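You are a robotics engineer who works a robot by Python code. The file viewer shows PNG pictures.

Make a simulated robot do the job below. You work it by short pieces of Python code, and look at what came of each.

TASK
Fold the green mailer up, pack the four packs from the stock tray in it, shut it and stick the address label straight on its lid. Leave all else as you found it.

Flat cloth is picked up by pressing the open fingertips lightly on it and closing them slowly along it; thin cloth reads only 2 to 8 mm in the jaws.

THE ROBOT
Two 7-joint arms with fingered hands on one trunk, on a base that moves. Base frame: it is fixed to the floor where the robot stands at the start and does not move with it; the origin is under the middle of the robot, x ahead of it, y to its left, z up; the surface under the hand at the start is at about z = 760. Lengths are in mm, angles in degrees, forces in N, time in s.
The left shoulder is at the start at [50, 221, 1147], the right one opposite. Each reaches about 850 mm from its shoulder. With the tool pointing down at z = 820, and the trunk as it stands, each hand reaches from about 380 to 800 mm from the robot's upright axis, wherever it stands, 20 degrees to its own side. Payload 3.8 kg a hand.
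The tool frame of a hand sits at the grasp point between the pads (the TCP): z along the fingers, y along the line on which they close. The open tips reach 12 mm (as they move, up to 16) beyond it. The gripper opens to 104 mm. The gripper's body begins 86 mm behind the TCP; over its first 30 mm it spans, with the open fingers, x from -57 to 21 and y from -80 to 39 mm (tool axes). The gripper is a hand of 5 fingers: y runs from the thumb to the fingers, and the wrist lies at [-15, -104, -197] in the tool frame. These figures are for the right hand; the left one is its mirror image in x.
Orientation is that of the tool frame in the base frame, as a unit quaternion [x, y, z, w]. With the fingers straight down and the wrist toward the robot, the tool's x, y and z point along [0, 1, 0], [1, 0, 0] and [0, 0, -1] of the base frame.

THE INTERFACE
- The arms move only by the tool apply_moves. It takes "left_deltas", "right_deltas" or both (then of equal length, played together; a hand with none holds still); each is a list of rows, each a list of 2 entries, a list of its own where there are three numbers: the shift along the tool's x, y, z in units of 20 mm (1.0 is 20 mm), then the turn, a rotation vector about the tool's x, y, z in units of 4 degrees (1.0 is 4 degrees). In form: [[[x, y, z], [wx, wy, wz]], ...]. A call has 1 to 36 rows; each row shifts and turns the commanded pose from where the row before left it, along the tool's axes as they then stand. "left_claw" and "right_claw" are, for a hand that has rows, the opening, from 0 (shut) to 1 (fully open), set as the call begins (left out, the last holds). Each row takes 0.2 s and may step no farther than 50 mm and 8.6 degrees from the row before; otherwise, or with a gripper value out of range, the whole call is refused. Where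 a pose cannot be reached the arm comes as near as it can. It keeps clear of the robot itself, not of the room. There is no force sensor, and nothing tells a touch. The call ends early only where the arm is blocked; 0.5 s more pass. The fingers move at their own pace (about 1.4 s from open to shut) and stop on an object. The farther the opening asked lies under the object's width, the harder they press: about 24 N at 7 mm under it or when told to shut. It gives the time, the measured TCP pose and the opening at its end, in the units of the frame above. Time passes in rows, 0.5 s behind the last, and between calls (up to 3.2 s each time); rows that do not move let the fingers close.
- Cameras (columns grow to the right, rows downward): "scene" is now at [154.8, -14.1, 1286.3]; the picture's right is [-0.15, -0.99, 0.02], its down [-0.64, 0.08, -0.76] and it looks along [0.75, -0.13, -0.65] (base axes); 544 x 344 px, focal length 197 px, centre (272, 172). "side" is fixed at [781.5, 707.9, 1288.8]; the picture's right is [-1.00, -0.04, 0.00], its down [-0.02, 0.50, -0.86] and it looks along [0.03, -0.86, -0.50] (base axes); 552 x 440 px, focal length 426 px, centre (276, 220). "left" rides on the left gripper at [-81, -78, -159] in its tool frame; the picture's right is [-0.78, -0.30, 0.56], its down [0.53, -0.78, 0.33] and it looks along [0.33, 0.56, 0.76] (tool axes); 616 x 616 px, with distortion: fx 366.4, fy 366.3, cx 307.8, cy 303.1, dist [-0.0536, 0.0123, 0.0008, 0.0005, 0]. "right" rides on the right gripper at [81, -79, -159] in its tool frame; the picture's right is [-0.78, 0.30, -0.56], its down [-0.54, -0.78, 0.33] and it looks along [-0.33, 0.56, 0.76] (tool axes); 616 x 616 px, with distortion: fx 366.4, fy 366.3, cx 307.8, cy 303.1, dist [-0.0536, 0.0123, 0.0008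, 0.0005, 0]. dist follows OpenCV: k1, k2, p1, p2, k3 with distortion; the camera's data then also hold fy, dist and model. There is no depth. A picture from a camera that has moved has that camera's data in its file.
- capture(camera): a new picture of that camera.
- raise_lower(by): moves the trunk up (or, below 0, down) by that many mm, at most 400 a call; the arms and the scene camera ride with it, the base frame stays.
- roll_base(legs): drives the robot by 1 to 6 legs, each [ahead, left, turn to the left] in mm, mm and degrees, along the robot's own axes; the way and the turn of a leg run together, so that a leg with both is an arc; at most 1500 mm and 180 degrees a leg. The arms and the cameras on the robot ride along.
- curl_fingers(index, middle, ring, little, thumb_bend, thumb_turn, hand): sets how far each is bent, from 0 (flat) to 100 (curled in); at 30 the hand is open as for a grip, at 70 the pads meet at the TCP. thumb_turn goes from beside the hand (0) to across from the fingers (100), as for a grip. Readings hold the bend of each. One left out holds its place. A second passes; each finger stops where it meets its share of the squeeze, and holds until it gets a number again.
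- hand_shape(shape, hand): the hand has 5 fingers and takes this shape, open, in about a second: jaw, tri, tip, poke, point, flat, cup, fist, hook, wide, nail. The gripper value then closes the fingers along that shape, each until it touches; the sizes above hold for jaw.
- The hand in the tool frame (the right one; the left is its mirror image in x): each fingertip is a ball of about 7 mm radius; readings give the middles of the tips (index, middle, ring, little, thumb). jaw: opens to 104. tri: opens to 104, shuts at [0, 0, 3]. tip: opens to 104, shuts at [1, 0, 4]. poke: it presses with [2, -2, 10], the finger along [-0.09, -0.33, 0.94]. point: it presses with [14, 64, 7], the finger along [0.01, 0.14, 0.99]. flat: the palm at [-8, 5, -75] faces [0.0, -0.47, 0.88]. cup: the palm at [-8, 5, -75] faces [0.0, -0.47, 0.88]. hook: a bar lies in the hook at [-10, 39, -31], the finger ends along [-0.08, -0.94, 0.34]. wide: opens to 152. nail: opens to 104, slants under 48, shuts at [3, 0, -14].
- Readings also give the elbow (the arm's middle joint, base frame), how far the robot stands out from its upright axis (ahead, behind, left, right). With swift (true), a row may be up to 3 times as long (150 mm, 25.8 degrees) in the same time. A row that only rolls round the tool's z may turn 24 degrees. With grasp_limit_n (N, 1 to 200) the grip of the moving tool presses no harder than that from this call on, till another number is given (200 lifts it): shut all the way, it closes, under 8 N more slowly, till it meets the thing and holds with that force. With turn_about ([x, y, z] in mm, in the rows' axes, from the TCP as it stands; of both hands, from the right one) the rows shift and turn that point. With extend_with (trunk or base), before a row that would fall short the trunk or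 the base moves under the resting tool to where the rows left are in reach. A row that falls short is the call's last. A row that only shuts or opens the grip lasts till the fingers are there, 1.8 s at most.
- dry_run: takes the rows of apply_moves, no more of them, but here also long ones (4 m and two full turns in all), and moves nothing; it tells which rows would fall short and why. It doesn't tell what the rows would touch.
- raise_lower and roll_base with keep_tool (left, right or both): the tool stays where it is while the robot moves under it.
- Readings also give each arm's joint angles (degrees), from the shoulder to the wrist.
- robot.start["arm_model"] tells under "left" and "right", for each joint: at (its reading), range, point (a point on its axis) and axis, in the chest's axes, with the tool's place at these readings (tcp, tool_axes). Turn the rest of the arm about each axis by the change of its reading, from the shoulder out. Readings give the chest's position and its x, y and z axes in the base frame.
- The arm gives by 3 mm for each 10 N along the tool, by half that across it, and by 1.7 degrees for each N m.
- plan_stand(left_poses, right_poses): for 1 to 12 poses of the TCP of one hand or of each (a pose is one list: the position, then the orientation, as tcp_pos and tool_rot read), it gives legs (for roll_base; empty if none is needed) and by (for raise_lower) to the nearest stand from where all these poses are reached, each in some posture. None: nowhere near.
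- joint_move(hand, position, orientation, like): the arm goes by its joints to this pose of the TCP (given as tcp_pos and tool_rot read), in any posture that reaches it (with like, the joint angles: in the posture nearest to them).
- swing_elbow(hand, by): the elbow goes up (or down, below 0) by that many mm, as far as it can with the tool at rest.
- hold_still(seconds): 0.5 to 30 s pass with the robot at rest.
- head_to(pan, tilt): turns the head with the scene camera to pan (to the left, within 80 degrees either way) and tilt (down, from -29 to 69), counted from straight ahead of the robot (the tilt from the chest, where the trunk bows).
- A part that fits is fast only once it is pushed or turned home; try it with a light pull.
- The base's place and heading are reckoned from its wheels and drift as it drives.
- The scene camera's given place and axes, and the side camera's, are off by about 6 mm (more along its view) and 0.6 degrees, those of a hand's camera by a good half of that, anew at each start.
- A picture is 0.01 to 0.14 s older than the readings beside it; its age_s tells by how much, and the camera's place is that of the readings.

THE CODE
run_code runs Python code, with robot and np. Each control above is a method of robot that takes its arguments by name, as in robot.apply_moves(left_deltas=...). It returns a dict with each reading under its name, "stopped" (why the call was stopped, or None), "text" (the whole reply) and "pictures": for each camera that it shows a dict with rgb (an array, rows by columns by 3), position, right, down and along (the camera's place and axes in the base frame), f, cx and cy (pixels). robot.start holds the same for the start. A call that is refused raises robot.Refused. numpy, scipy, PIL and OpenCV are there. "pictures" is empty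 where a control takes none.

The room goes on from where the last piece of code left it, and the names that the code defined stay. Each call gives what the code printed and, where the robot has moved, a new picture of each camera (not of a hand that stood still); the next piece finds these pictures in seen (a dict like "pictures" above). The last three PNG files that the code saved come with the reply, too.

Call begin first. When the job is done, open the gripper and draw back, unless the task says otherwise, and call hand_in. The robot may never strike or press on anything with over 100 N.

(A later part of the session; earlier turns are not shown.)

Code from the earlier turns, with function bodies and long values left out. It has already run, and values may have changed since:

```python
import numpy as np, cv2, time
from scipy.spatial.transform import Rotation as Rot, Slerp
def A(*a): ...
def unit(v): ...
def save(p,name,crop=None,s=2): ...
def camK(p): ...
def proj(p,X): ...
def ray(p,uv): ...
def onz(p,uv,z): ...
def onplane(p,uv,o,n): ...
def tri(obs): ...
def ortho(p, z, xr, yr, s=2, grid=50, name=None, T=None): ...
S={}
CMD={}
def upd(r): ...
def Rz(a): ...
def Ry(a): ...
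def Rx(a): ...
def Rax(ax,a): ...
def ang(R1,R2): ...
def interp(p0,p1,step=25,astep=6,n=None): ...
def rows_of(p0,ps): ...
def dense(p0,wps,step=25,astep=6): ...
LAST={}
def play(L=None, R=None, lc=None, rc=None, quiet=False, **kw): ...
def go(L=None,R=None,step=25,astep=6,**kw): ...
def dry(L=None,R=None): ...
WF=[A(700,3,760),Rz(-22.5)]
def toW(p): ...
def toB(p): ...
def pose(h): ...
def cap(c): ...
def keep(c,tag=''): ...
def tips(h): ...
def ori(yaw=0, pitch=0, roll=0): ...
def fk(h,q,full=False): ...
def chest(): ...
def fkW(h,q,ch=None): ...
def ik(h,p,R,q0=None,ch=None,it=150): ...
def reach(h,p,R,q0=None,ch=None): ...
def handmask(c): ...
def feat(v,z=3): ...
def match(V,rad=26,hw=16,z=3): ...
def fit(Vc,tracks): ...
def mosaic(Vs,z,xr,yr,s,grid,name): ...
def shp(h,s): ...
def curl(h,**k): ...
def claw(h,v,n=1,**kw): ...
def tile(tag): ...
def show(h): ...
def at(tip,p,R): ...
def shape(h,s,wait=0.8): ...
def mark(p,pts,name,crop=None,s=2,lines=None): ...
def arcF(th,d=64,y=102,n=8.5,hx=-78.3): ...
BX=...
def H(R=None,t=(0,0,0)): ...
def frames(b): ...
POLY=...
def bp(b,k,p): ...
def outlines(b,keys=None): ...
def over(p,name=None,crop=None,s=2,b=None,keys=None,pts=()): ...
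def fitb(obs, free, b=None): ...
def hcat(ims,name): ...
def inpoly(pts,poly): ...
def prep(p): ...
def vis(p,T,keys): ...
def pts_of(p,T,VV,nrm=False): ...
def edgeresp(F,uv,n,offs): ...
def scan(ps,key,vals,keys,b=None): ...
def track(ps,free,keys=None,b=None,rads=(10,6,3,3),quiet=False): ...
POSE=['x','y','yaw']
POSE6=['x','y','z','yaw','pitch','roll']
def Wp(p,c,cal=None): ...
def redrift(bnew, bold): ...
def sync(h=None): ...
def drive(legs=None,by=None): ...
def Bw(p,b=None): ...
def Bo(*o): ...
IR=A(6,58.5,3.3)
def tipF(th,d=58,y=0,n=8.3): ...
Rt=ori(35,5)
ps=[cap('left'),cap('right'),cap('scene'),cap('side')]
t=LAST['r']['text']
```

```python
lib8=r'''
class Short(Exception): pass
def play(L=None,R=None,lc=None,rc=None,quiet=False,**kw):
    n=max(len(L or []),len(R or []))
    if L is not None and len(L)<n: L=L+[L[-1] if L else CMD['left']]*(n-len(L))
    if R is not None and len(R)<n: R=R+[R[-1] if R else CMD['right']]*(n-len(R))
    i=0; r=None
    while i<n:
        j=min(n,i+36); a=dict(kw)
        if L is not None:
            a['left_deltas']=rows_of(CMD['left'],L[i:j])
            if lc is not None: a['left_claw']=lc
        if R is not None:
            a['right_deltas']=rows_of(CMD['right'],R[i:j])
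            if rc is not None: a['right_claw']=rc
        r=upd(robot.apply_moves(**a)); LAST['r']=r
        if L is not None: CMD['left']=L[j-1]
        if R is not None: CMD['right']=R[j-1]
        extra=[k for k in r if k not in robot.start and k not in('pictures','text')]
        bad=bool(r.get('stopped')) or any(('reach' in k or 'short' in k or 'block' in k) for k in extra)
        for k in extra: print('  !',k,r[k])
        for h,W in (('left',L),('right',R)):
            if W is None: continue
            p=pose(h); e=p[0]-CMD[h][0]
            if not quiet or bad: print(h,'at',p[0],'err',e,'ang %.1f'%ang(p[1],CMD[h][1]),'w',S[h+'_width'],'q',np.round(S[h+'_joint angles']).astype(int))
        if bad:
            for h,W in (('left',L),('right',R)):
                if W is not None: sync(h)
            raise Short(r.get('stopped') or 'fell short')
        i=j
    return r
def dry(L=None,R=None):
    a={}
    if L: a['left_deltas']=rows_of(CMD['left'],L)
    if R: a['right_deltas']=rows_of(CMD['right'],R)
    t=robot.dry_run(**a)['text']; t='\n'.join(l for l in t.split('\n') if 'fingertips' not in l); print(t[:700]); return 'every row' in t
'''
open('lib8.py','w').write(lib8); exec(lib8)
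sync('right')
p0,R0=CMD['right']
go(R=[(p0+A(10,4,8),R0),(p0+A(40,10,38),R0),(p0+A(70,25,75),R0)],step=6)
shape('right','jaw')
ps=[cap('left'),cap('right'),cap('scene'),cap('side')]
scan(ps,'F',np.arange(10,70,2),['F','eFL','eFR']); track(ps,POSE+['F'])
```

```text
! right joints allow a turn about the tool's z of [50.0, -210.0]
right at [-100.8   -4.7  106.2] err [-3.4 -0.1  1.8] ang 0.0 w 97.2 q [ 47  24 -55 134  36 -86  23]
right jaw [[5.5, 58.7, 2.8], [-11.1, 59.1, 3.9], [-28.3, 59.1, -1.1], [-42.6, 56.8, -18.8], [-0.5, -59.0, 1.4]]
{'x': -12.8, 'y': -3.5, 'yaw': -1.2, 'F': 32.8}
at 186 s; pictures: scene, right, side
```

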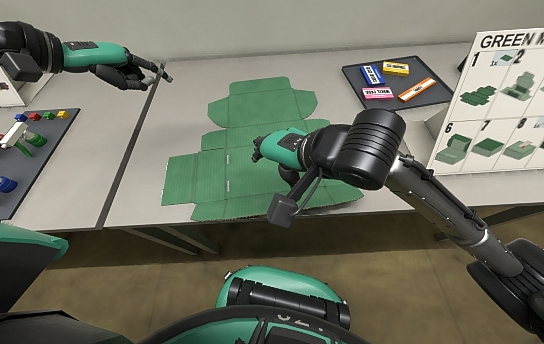

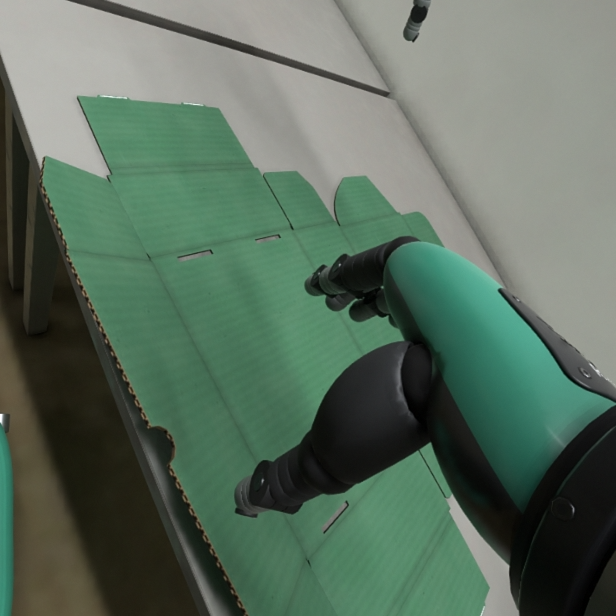

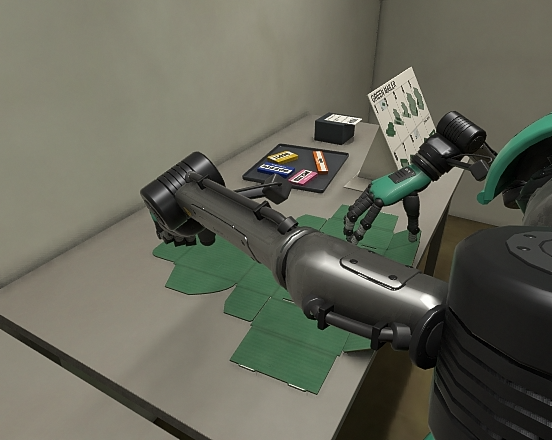

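```python
go(L=[(A(20,200,190),ori(-30,0)),(A(0,150,180),ori(-25,-5))],R=(A(-60,-150,170),ori(0,-5)),quiet=True)
drive([[0,0,20],[-110,-55,0]],80)
upd(robot.head_to(pan=0,tilt=45))
shape('left','flat')
go(L=(A(-70,170,170),ori(-10,-10)),R=(A(-60,-150,170),ori(10,-10)))
ps=[cap('left'),cap('right')]; b1=dict(BX); track(ps,POSE,b=b1); redrift(b1,BX)
q=A(S['left_joint angles']); print(toW(S['left_elbow']))
```

```text
! left joints allow a turn about the tool's z of [220.0, 0.0]
  ! right joints allow a turn about the tool's z of [150.0, -210.0]
robot [-563.7    4. ] 0.5 chest [-564.8    4.5  427.6] L [-174.   250.5  259.8] R [-122.8  -52.6  251.5] [525.0, 363.0, 573.0, 411.0] [-260.0, 197.0]
left flat [[-12.1, 95.8, -24.2], [10.8, 105.6, -19.6], [33.6, 98.2, -23.8], [54.9, 75.2, -36.2], [-40.9, 57.2, -47.2]]
  ! left joints allow a turn about the tool's z of [90.0, -50.0]
  ! right joints allow a turn about the tool's z of [150.0, -180.0]
left at [-67.7 170.3 169.1] err [ 2.3  0.3 -0.9] ang 0.2 w 96.2 q [-49 138  40 112  81 -42  60]
right at [ -61.6 -148.9  170.8] err [-1.6  1.1  0.8] ang 0.2 w 97.2 q [ 45  38 -36 111  41 -94  33]
{'x': -12.0, 'y': -0.4, 'yaw': -0.8}
drift [0.8 3.2 0. ] 0.34114155063832985
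[-328.2  408.1  539.6]
at 201 s; pictures: scene, right, left, side
```

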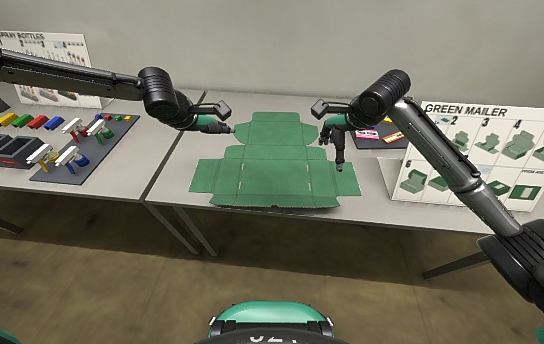

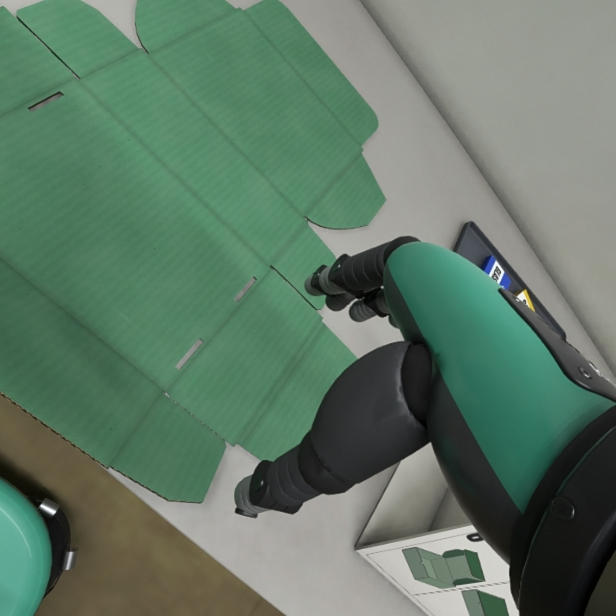

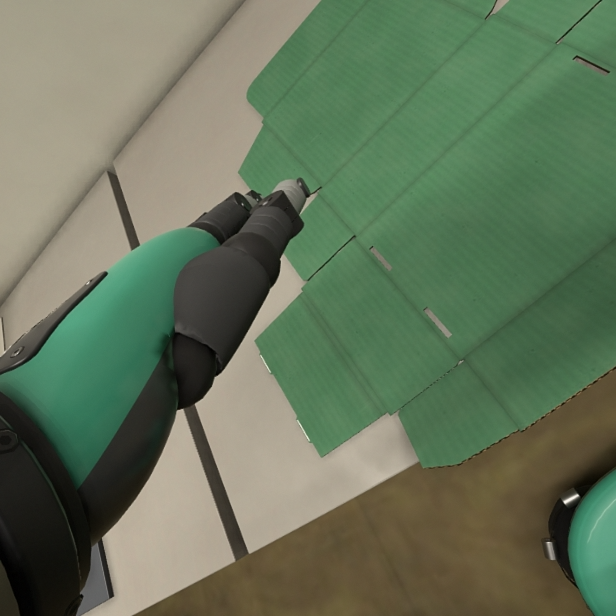

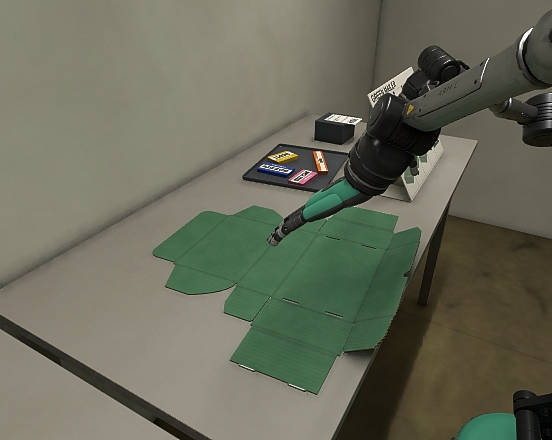

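```python
r=upd(robot.swing_elbow(hand='left',by=-250)); print(toW(S['left_elbow']),S['left_joint angles'],pose('left')[0])
MT=A(S['left_fingertips'][1]); RF=Bo(-20,18)
def arcF(th,d=58,y=35,n=8.5):
    t=np.radians(th); return Bw((-79.5-d*np.cos(t)-n*np.sin(t), y, 1.3+d*np.sin(t)-n*np.cos(t)))
RH=Bo(72)
Lw=[(A(-190,160,70),Bo(-15,12)),at(MT,Bw((-200,35,40)),RF),at(MT,Bw((-175,35,18)),RF),at(MT,arcF(26),RF)]
Rw=[(A(-10,-100,120),Bo(40)),(Bw((25,-5,60)),RH),(Bw((25,-5,20)),RH)]
if dry(L=Lw) and dry(R=Rw):
    go(L=Lw[:3]); go(R=Rw); go(R=(Bw((25,-5,9)),RH),step=4); go(L=Lw[3],step=8); show('right'); print(tips('left'))
```

```text
[-336.   439.5  474.1] [-64.4, 128.2, 60.8, 111.9, 73.1, -55.7, 55.9] [-69.  167.3 169.1]
left hand would fall short: row 2, 3, 4 (row 2: joint 1, 2 at its end (1 is at the shoulder); short by 126.0 mm and 6.0 degrees; another posture of the arm reaches the last pose; with extend_with the robot looks for a place from which the rows are in reach)
at 204 s; pictures: scene, side
```

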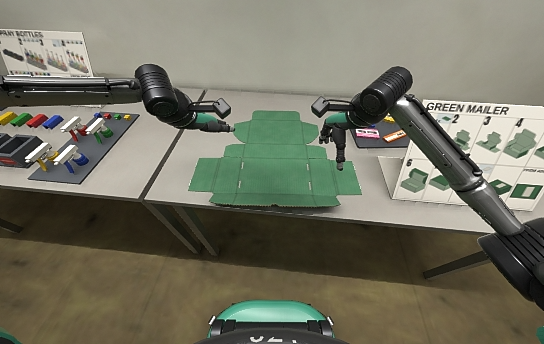

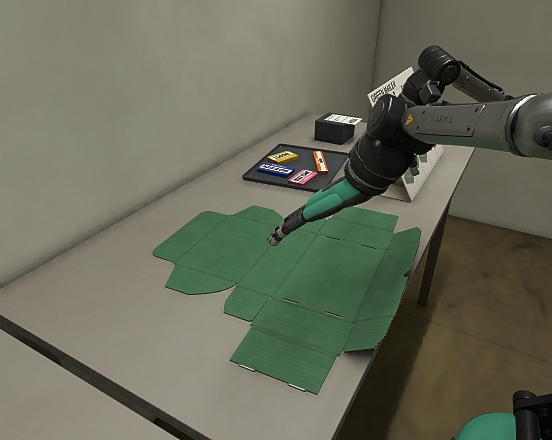

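```python
QN=[45,38,-36,111,41,-94,33]
def jmove(h,p,R,like=QN):
    r=upd(robot.joint_move(hand=h,position=[float(x) for x in toB(p)],orientation=[float(x) for x in Rot.from_matrix(WF[1]@R).as_quat()],like=[float(x) for x in like]))
    CMD[h]=(A(p),R); print(h,pose(h)[0],S[h+'_joint angles'],toW(S[h+'_elbow']))
    if np.linalg.norm(pose(h)[0]-A(p))>6: sync(h); raise Short('joint move')
_play=play
def play(*a,**k):
    import io,contextlib
    buf=io.StringIO()
    try:
        with contextlib.redirect_stdout(buf): return _play(*a,**k)
    finally:
        t='\n'.join(l for l in buf.getvalue().split('\n') if l and 'allow a turn' not in l)
        if t: print(t)
go(L=(A(-70,230,220),ori(-10,-10)))
jmove('left',A(-90,220,200),ori(-10,0))
if dry(L=Lw) and dry(R=Rw):
    go(L=Lw[:3]); go(R=Rw); go(R=(Bw((25,-5,9)),RH),step=4); go(L=Lw[3],step=8); show('right'); print(tips('left'))
```

```text
left at [-72.3 232.3 218.4] err [-2.3  2.3 -1.6] ang 0.2 w 96.2 q [-49 120  51 113  84 -55  43]
left [-89.9 219.3 201.5] [32.7, 52.8, -23.1, 125.0, 45.7, -83.7, 32.0] [-420.8  449.3  269.6]
every row is in reach
every row is in reach
left at [-279.7   58.4  -34. ] err [-0.8 -0.6 -0.7] ang 0.3 w 96.2 q [-21  37 -42 127 -36 -40  54]
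right at [11.6 -7.3 17. ] err [-0.5  1.8 -3. ] ang 0.1 w 97.2 q [ 53  13 -47  60  66 -62 -47]
right at [12.9 -7.3 13. ] err [0.8 1.8 4. ] ang 0.9 w 96.3 q [ 52  12 -47  58  67 -61 -49]
left at [-240.    58.3  -30.4] err [-0.6  0.   1.8] ang 0.1 w 96.2 q [-12  36 -43 124 -28 -41  51]
right cmd [12.1 -9.1  9. ] act [13.  -7.5 13.4] tipz [11.7 10.4 15.9 33.6 10.8] bend [30.0, 30.0, 30.0, 30.0, 35.0, 97.0]
[[-166.2   16.9   22.1]
 [-147.9   34.4   20.7]
 [-147.8   58.    21.3]
 [-163.8   87.8   27.1]
 [-217.4    5.8   32.1]]
at 222 s; pictures: scene, right, left, side
```

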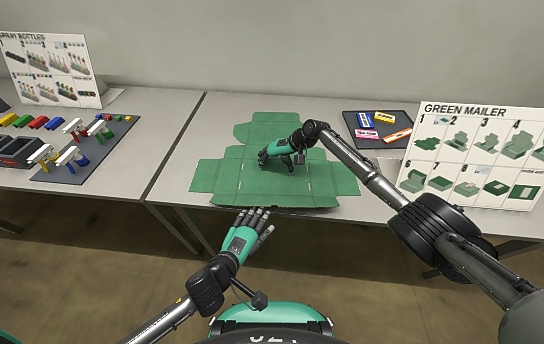

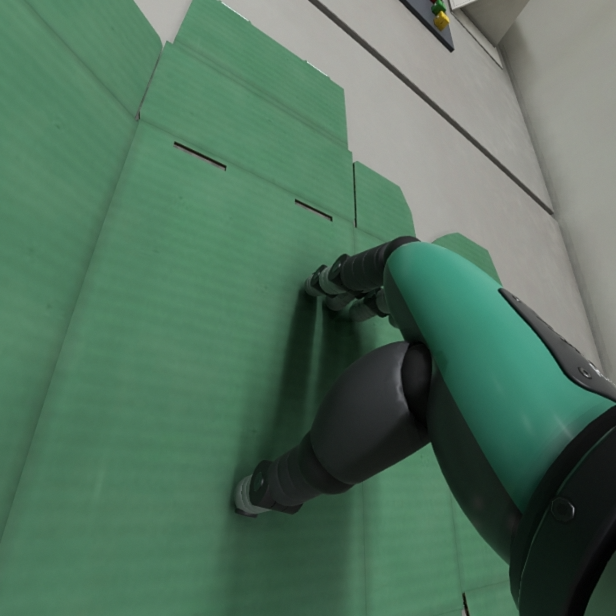

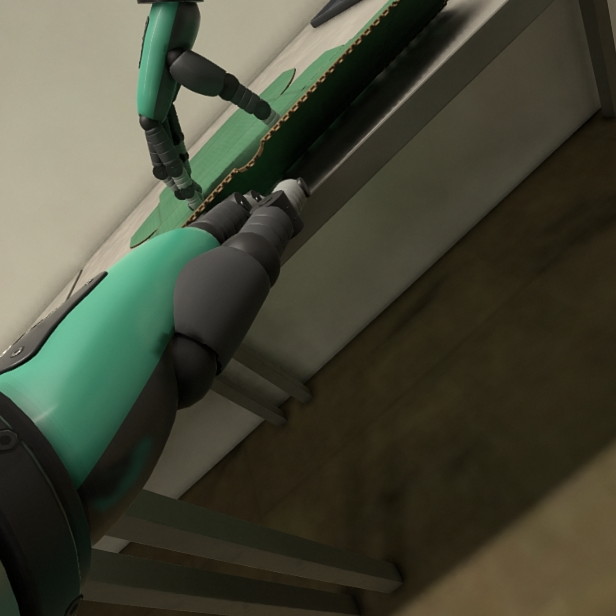

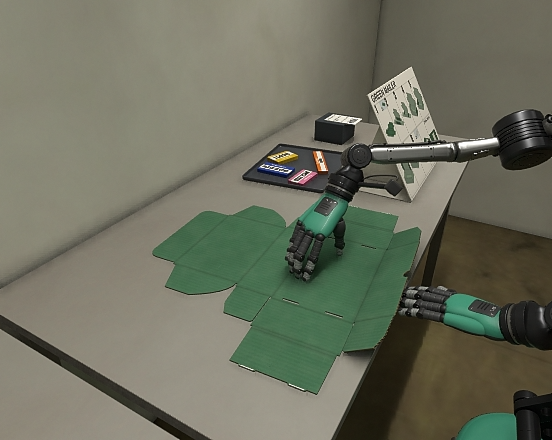

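```python
def RFt(t): return Bo(-20,18-np.clip((t-60)/65,0,1)*15)
go(L=[at(MT,arcF(t),RFt(t)) for t in (35,45,60,75,90,100,110,118,125)],step=6); print(tips('left')[1:3]); show('right')
FK=['F','eFL','eFR']
ps=[cap('side'),cap('right'),cap('scene')]
track(ps,POSE,[k for k in POLY if k not in FK]); scan(ps,'F',np.arange(90,140,2),FK); track(ps,POSE+['F'])
i1=over(ps[0],None,(130,170,480,410),2.2)
upd(robot.hold_still(seconds=2))
go(L=[at(MT,arcF(t),RFt(t)) for t in (110,95,80,60)],step=8)
ps=[cap('side'),cap('right'),cap('scene')]
scan(ps,'F',np.arange(50,130,2),FK); track(ps,POSE+['F'])
hcat([i1,over(ps[0],None,(130,170,480,410),2.2)],'a.png')
upd(robot.hold_still(seconds=10))
ps=[cap('side'),cap('right'),cap('scene')];track(ps,POSE+['F'])
```

```text
left at [-168.8   58.8   31.1] err [-2.2 -1.3  2.5] ang 0.5 w 96.2 q [ 12  32 -42 124   7 -69  32]
[[-65.5  29.4  59.6]
 [-67.5  54.8  61.5]]
right cmd [12.1 -9.1  9. ] act [14.2 -7.8 13.8] tipz [12.  10.5 16.1 33.8 11.5] bend [30.0, 30.0, 30.0, 30.0, 38.0, 97.0]
{'x': -11.2, 'y': -3.2, 'yaw': -1.2}
{'x': -12.3, 'y': -3.1, 'yaw': -1.3, 'F': 119.4}
left at [-218.    60.1   -3.3] err [1.3 1.4 0.7] ang 0.2 w 96.2 q [ -9  38 -42 127 -21 -45  47]
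{'x': -11.4, 'y': -3.8, 'yaw': -1.1, 'F': 87.7}
{'x': -11.2, 'y': -3.7, 'yaw': -1.1, 'F': 87.7}
at 244 s; pictures: scene, left, side, a.png
```

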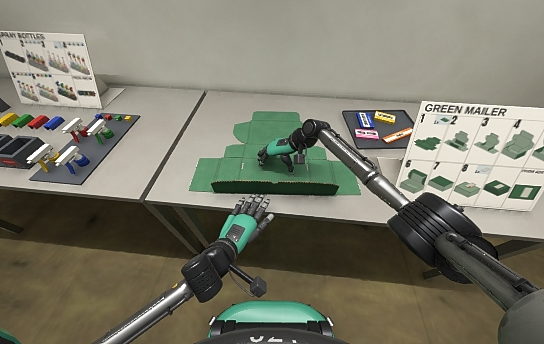

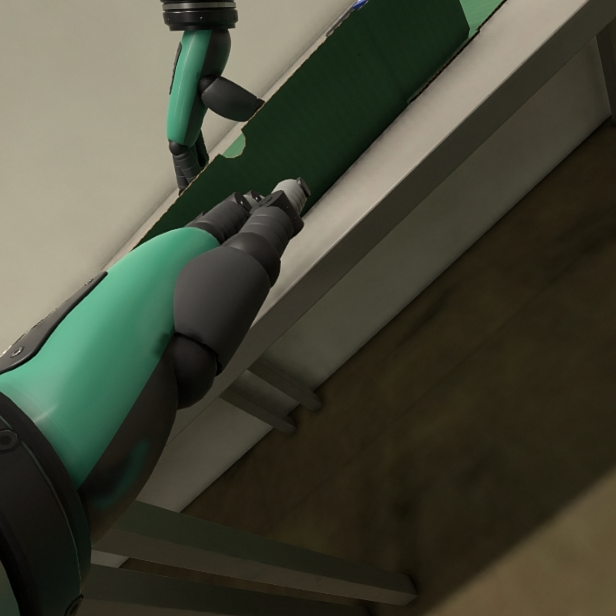

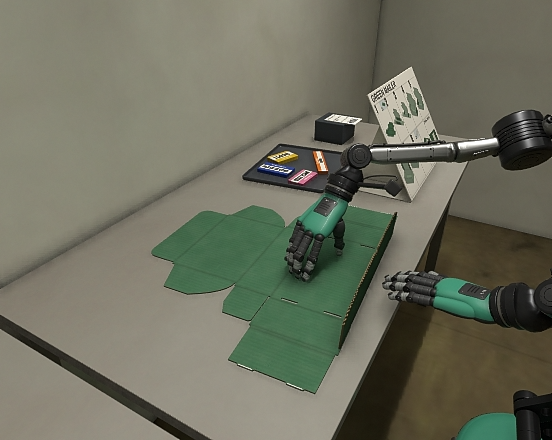

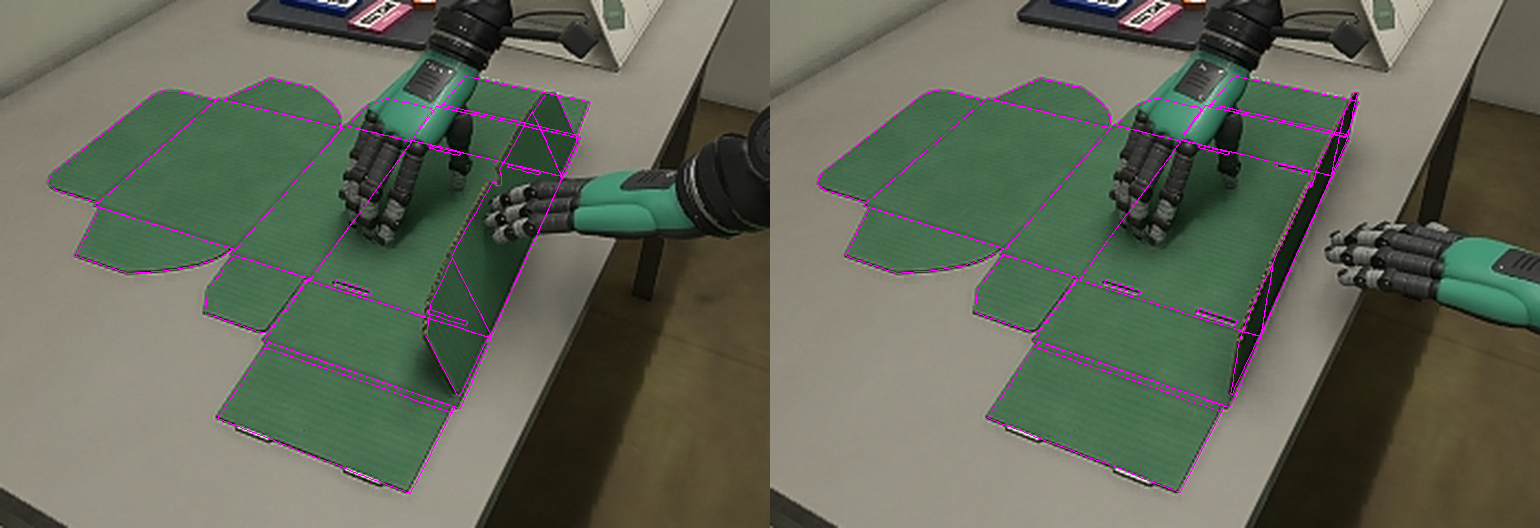

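```python
go(L=[(A(-260,120,40),Bo(-15,15)),(A(-180,180,120),ori(-10,8)),(A(-90,190,200),ori(-10,0))],R=[(Bw((25,-5,40)),RH),(Bw((15,-20,140)),RH),(A(-60,-150,200),ori(10,-5))],quiet=True)
shape('left','point'); shape('right','jaw')
go(L=(A(-90,190,260),ori(-10,0)),R=(A(-90,-140,260),ori(10,0)),quiet=True)
ps=[cap('left'),cap('right'),cap('side')]; track(ps,POSE+['F'])
drive([[95,55,0],[0,0,-20]],-80)
upd(robot.head_to(pan=12,tilt=45))
go(L=(A(10,190,170),ori(-20,-10)),R=(A(-40,-150,170),ori(10,-10)))
ps=[cap('left'),cap('right')]; b1=dict(BX); track(ps,POSE,b=b1); redrift(b1,BX)
```

```text
! left hand out of reach, approached as far as the arm can row 7 (row 7: joint 4 at its end (1 is at the shoulder); short by 22.0 mm and 2.0 degrees)
left at [-230.2  139.5   65.2] err [-140.2  -50.5 -134.8] ang 13.2 w 96.2 q [-14  54 -29 144  -6 -58  51]
right at [  5.3 -25.4 140.7] err [ 65.3 124.6 -59.3] ang 61.1 w 99.0 q [ 59  20 -45  76  68 -75 -36]
Traceback (most recent call last):
  File "code36", line 2, in <module>
    go(L=[(A(-260,120,40),Bo(-15,15)),(A(-180,180,120),ori(-10,8)),(A(-90,190,200),ori(-10,0))],R=[(Bw((25,-5,40)),RH),(Bw((15,-20,140)),RH),(A(-60,-150,200),ori(10,-5))],quiet=True)
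    ~~^^^^^^^^^^^^^^^^^^^^^^^^^^^^^^^^^^^^^^^^^^^^^^^^^^^^^^^^^^^^^^^^^^^^^^^^^^^^^^^^^^^^^^^^^^^^^^^^^^^^^^^^^^^^^^^^^^^^^^^^^^^^^^^^^^^^^^^^^^^^^^^^^^^^^^^^^^^^^^^^^^^^^^^^^^^^^^^^
  File "code34", line 12, in play
    with contextlib.redirect_stdout(buf): return _play(*a,**k)
                                                 ~~~~~^^^^^^^^
Short: fell short
at 247 s; pictures: scene, right, left, side
```

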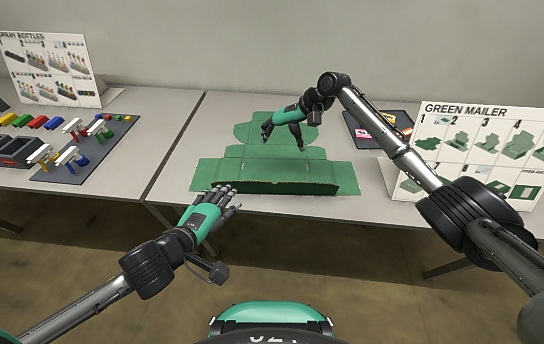

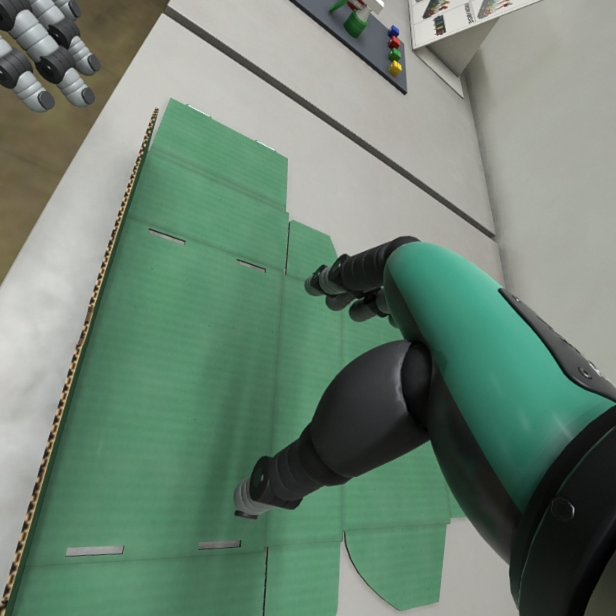

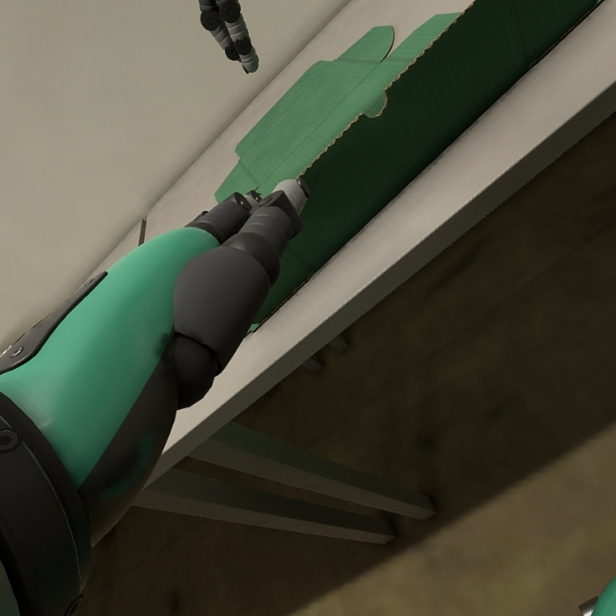

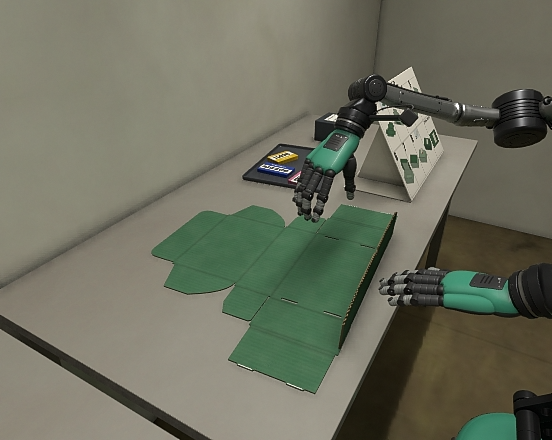

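```python
def shoulder(h):
    c,Rc=chest(); return c+Rc@A(39.7,221.1 if h=='left' else -221.1,0.2)
def wrist(h,p): return p[0]+p[1]@A(15 if h=='left' else -15,-104,-197)
def chk(h,ps):
    d=[np.linalg.norm(wrist(h,p)-shoulder(h)) for p in ps]; d0=np.linalg.norm(wrist(h,CMD[h])-shoulder(h))
    if min(d)<min(246,d0-1) or max(d)>max(612,d0+1): raise Short('%s wrist distance %s'%(h,np.round(d)))
def go(L=None,R=None,step=25,astep=6,**kw):
    if isinstance(L,tuple): L=[L]
    if isinstance(R,tuple): R=[R]
    l=dense(CMD['left'],L,step,astep) if L else None
    r=dense(CMD['right'],R,step,astep) if R else None
    if l: chk('left',l)
    if r: chk('right',r)
    return play(l,r,**kw)
print(np.linalg.norm(wrist('left',pose('left'))-shoulder('left')))
go(R=(A(-60,-150,200),ori(10,-5)),quiet=True)
go(L=[(A(-200,150,80),ori(-12,5)),(A(-130,170,130),ori(-10,0)),(A(-80,190,200),ori(-10,0))])
shape('left','point'); shape('right','jaw')
go(L=(A(-80,190,260),ori(-10,0)),R=(A(-80,-140,260),ori(10,0)),quiet=True)
ps=[cap('left'),cap('right'),cap('side')]; track(ps,POSE+['F'])
drive([[95,55,0],[0,0,-20]],-80)
upd(robot.head_to(pan=12,tilt=45))
go(L=(A(30,190,170),ori(-20,-10)),R=(A(-40,-150,170),ori(10,-10)))
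ps=[cap('left'),cap('right')]; b1=dict(BX); track(ps,POSE,b=b1); redrift(b1,BX)
```

```text
251.03212047759754
left at [-82.  191.1 199.9] err [-2.   1.1 -0.1] ang 0.5 w 96.2 q [ 33  42 -23 124  38 -90  30]
left point [[-14.2, 63.2, -0.4], [10.1, -6.7, -56.6], [24.8, -9.7, -62.2], [36.9, -9.8, -66.6], [-18.3, 30.7, -27.4]]
right jaw [[5.5, 58.7, 2.8], [-11.5, 59.2, 4.8], [-28.3, 59.1, -1.1], [-42.6, 56.8, -18.8], [0.4, -60.4, 0.7]]
{'x': -10.8, 'y': -3.3, 'yaw': -1.1, 'F': 86.9}
robot [-467.5   55.9] -19.9 chest [-442.    49.7  343.4] L [ 51.8  67.4 182.5] R [ -60.2 -240.9  179.8] [563.0, 373.0, 481.0, 460.0] [-180.0, 276.0]
left at [ 29.6 190.8 168.3] err [-0.4  0.8 -1.7] ang 0.2 w 0.1 q [ 26  65   2 133  64 -98  38]
right at [ -39.  -146.3  171.2] err [1.  3.7 1.2] ang 0.2 w 99.0 q [  66   28  -44  116   53 -104   32]
{'x': -10.1, 'y': -2.6, 'yaw': -1.2}
drift [0.7 0.7 0. ] -0.09208946491172187
at 264 s; pictures: scene, right, left, side
```

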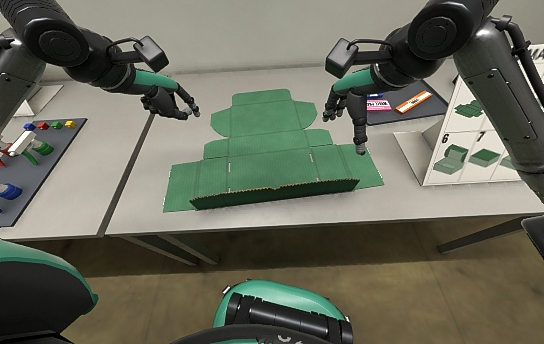

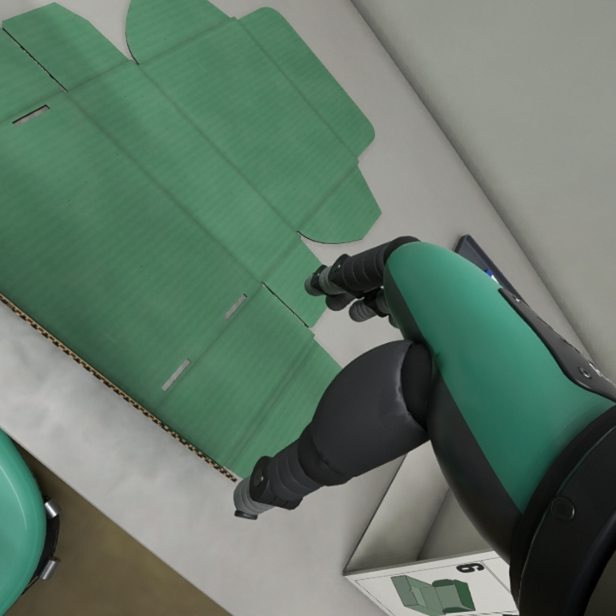

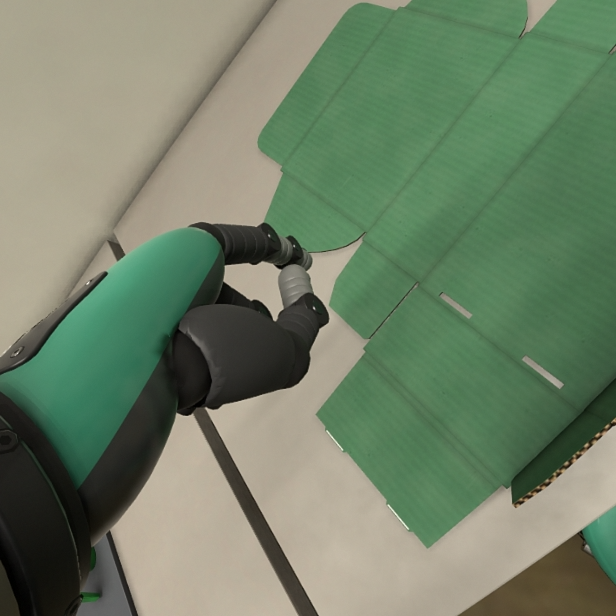

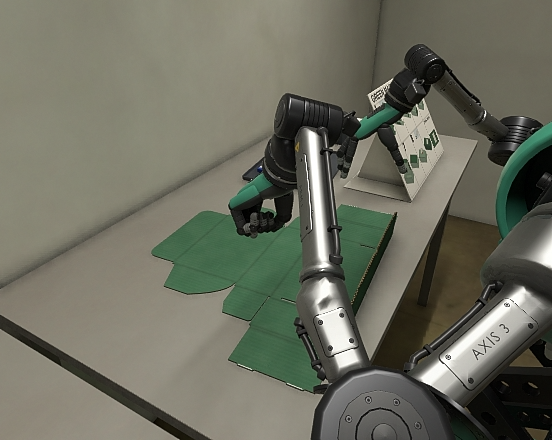

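```python
PT=A(S['left_fingertips'][0])
Lw=[(A(130,250,160),ori(-50,10)),at(PT,Bw((240,235,110)),ori(-75,25))]
dry(L=Lw+[at(PT,Bw((245,172,11)),ori(-75,25)),at(PT,Bw((235,140,60)),ori(-75,38))])
go(L=Lw)
RP=Bo(0,4)
go(R=[(Bw((-82,8,140)),RP)],rc=0.55)
go(R=[(Bw((-82,8,57)),RP)],step=12)
claw('right',0,2,grasp_limit_n=10); print(S['right_width'],tips('right'))
dry(R=[(Bw((-55,8,170)),Bo(0,0))])
```

```text
every row is in reach
left at [230.7 287.2  79.4] err [-1.8  1.2 -3.5] ang 0.6 w 0.1 q [ 49  46   2  50  96 -89 -81]
right at [-93.9   9.  138.8] err [-1.3  2.8 -1.2] ang 0.2 w 57.3 q [  65   13  -68  130   23 -110   66]
right at [-93.7   6.2  56.6] err [-1.1 -0.1 -0.4] ang 0.1 w 57.3 q [ 59  19 -77 128  14 -98  68]
0.2 [[ -91.7   14.1   52.3]
 [ -91.6   -3.9   53.5]
 [ -93.1  -20.7   55.2]
 [ -95.4  -35.8   68.7]
 [-105.2    7.5   51.3]]
every row is in reach
at 273 s; pictures: scene, right, left, side
```

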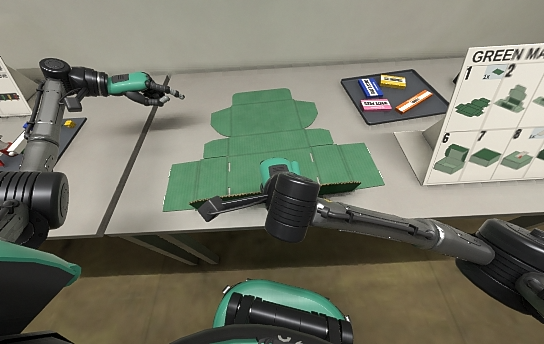

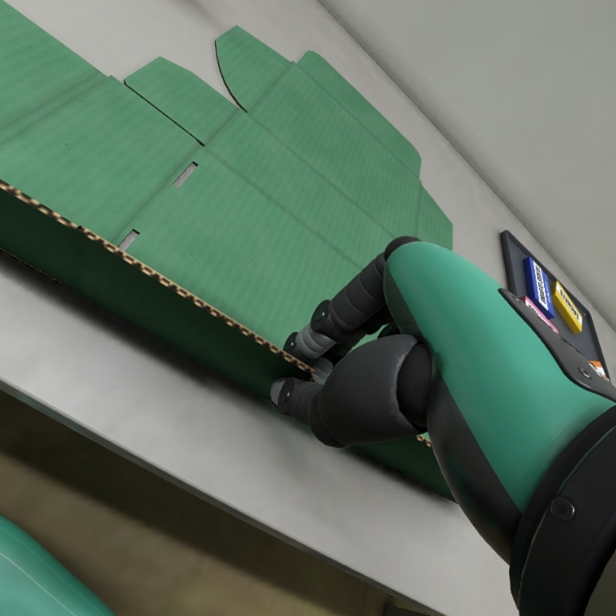

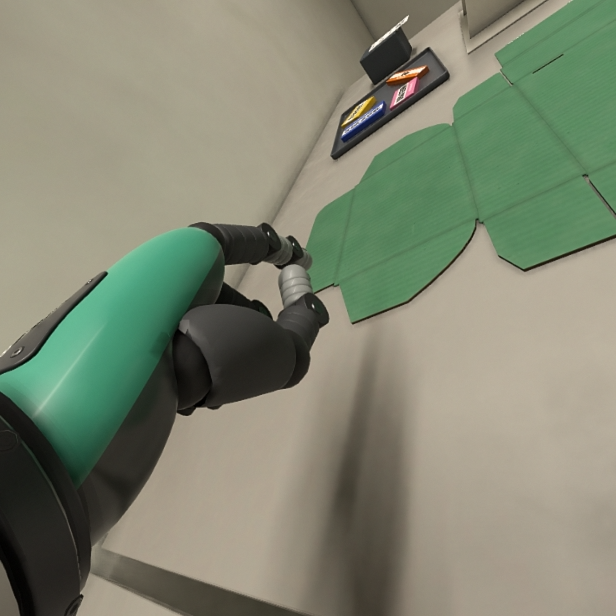

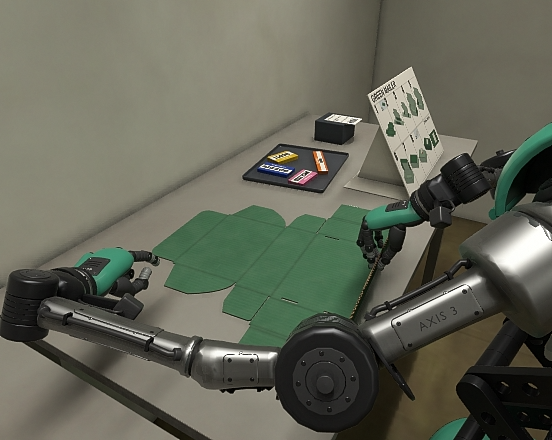

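```python
def liftp(a):
    c=A(384,0,0); return (Bw(c+Ry(a)@(A(-82,8,57)-c)),Bo(0,4-a*0.45))
go(R=[liftp(a) for a in (2,5,8,11,14)],step=8)
ps=[cap('left'),cap('right'),cap('scene')]
BX.update(pitch=15,z=1.3+384*np.sin(np.radians(14))-4,x=BX['x']+8,B=4,lid=3)
track(ps,POSE6+['F','B','lid','SL','SR'],rads=(16,12,8,5,3,3))
print(bp(BX,'T',(72,0)),bp(BX,'dL',(68,68)),bp(BX,'dL',(123,68)),bp(BX,'iL',(73,76)))
hcat([over(ps[0],None,(250,0,616,400),1.6),over(ps[2],None,(140,50,400,240),3)],'a.png')
```

```text
right at [-66.2   6.7 168.9] err [-1.2  0.9  0.9] ang 0.6 w 0.2 q [  82   13  -70  120   45 -105   71]
{'x': -0.0, 'y': -3.1, 'z': 90.5, 'yaw': -3.3, 'pitch': 15.5, 'roll': -0.0, 'F': 79.0, 'B': 1.0, 'lid': 2.1, 'SL': 0.4, 'SR': 0.8}
[373.2 -24.4   0.7] [228.5 166.6  35. ] [282.2 163.6  23.1] [ 86.8 277.9  72. ]
at 278 s; pictures: scene, right, side, a.png
```

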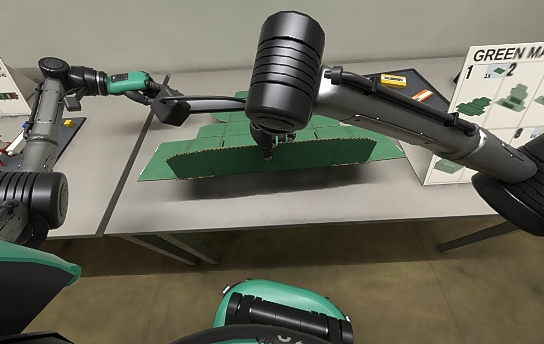

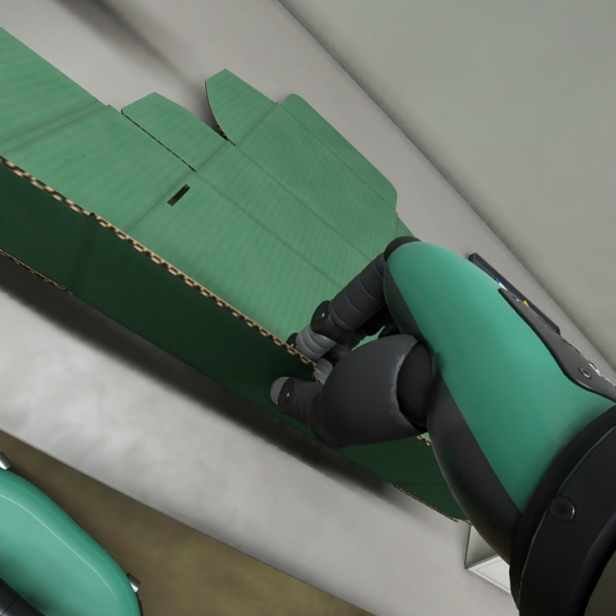

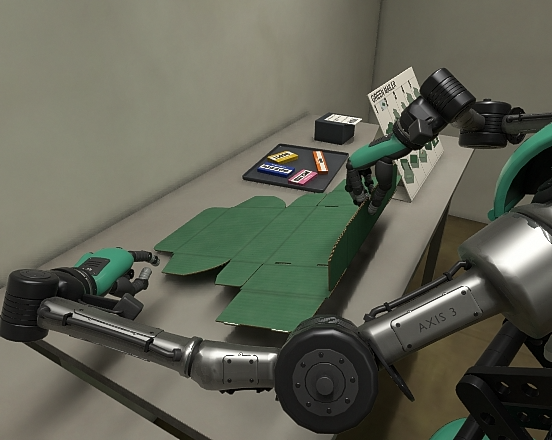

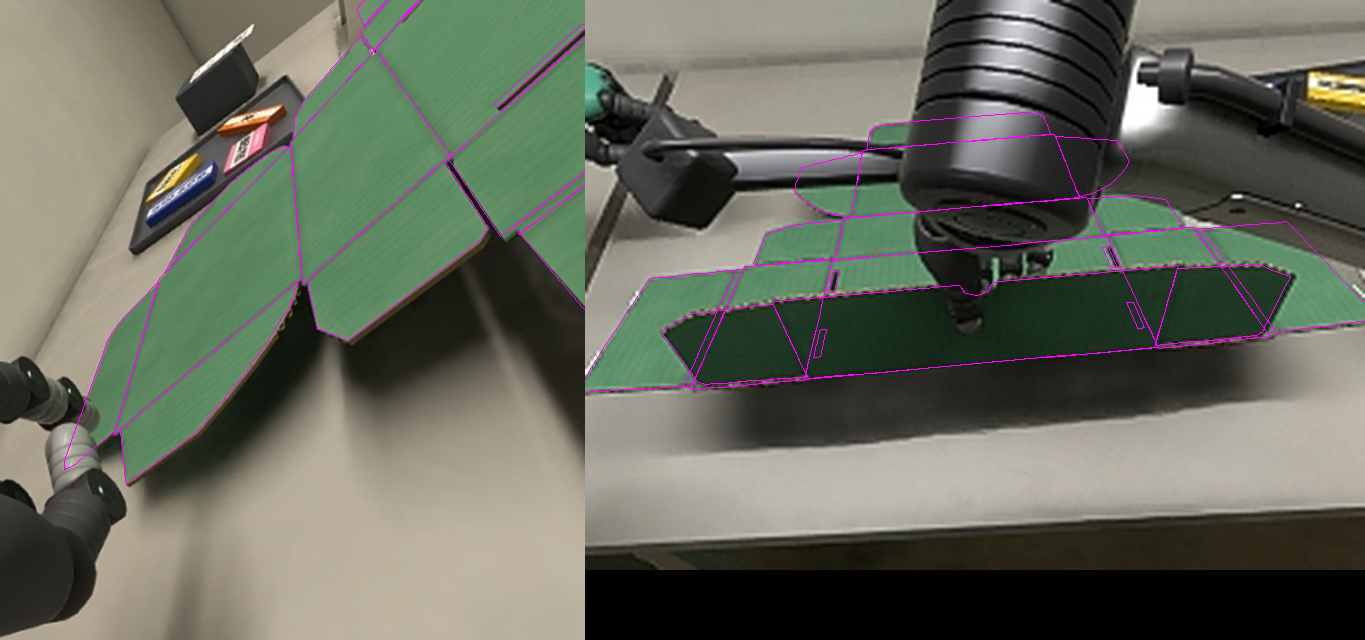

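```python
o1=ori(-76,22)
go(L=[at(PT,(240,205,50),o1),at(PT,(240,195,14),o1)],step=12); print(tips('left')[0])
go(L=[at(PT,(240,155,14),o1),at(PT,(240,146,24),ori(-76,26))],step=5); print(tips('left')[0])
i1=mark(cap('left'),[],None,(200,150,500,450),2)
go(L=[at(PT,(238,135,40),ori(-76,30))],step=4); print(tips('left')[0])
hcat([i1,mark(cap('left'),[],None,(200,150,500,450),2)],'a.png')
```

```text
left at [239.7 253.9 -11.9] err [ 0.1 -1.2 -1.9] ang 0.4 w 0.1 q [ 52  39  -2  38  90 -83 -91]
[240.3 193.8  12.2]
left at [239.5 204.5  -5.1] err [-0.6  0.1 -1. ] ang 0.2 w 95.7 q [ 49  36  -1  45  91 -80 -87]
[239.9 147.1  22.3]
left at [237.9 192.8   5.9] err [-0.6  1.4 -2.2] ang 0.3 w 95.7 q [ 47  35   1  48  94 -80 -87]
[237.4 136.2  37.1]
at 285 s; pictures: scene, left, side, a.png
```

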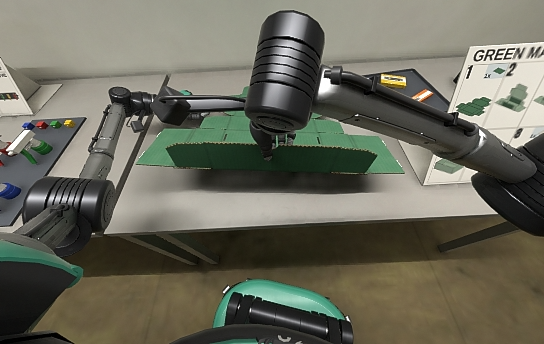

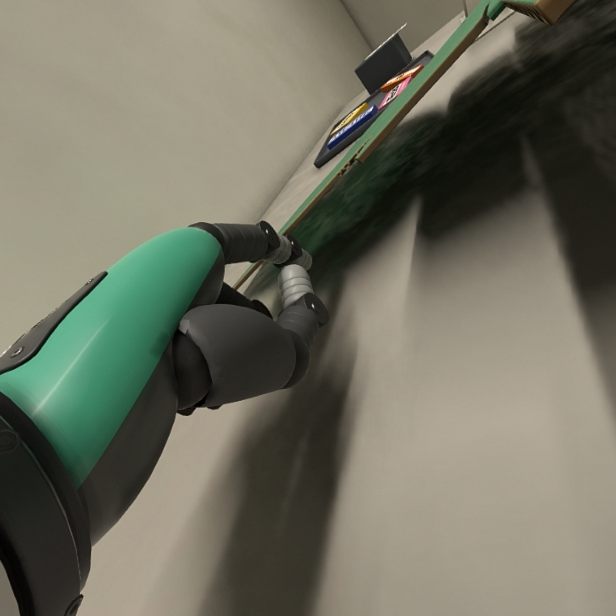

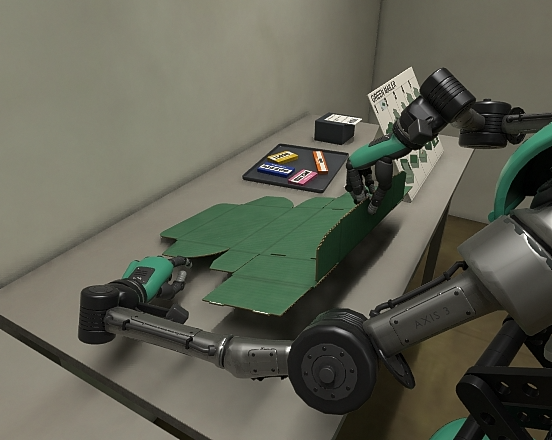

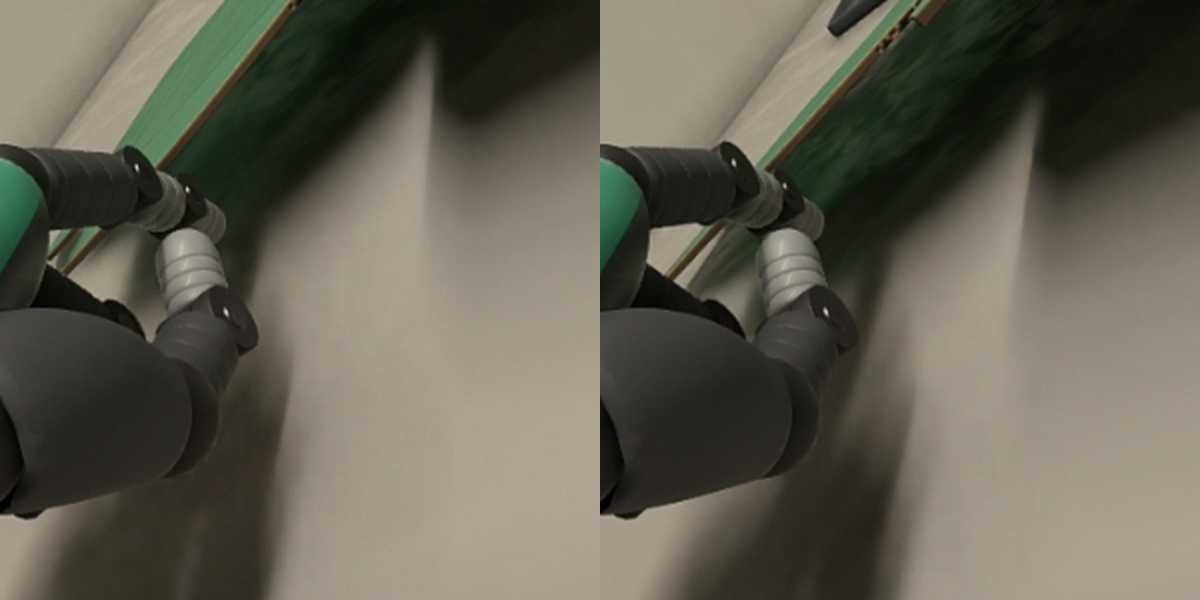

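```python
p0,R0=CMD['right']
go(R=[(A(-68,p0[1],110),Bo(2,0)),(A(-74,p0[1],58),Bo(2,4))],step=8)
claw('right',0.6,2)
ps=[cap('left'),cap('right'),cap('scene'),cap('side')]
BX.update(pitch=-10,z=15,x=8,B=0,lid=0,roll=3)
for k in range(2): track(ps,POSE6+['F','B','lid','SL','SR','dL'],rads=(16,12,8,5,3,3))
hcat([over(ps[3],None,(130,170,480,410),2.2),over(ps[2],None,(140,50,400,240),3)],'a.png')
```

```text
right at [-74.5   7.3  56.4] err [-0.5  1.6 -1.6] ang 0.4 w 0.2 q [ 72  20 -85 124  24 -93  77]
{'x': 22.8, 'y': -12.3, 'z': 13.1, 'yaw': 0.6, 'pitch': -20.1, 'roll': 11.0, 'F': 83.9, 'B': -19.2, 'lid': -0.1, 'SL': -26.8, 'SR': 28.5, 'dL': -6.7}
{'x': 26.1, 'y': -7.3, 'z': 3.8, 'yaw': -1.4, 'pitch': -27.7, 'roll': 11.7, 'F': 91.0, 'B': -27.0, 'lid': 1.6, 'SL': -32.2, 'SR': 19.3, 'dL': -7.5}
at 290 s; pictures: scene, right, side, a.png
```

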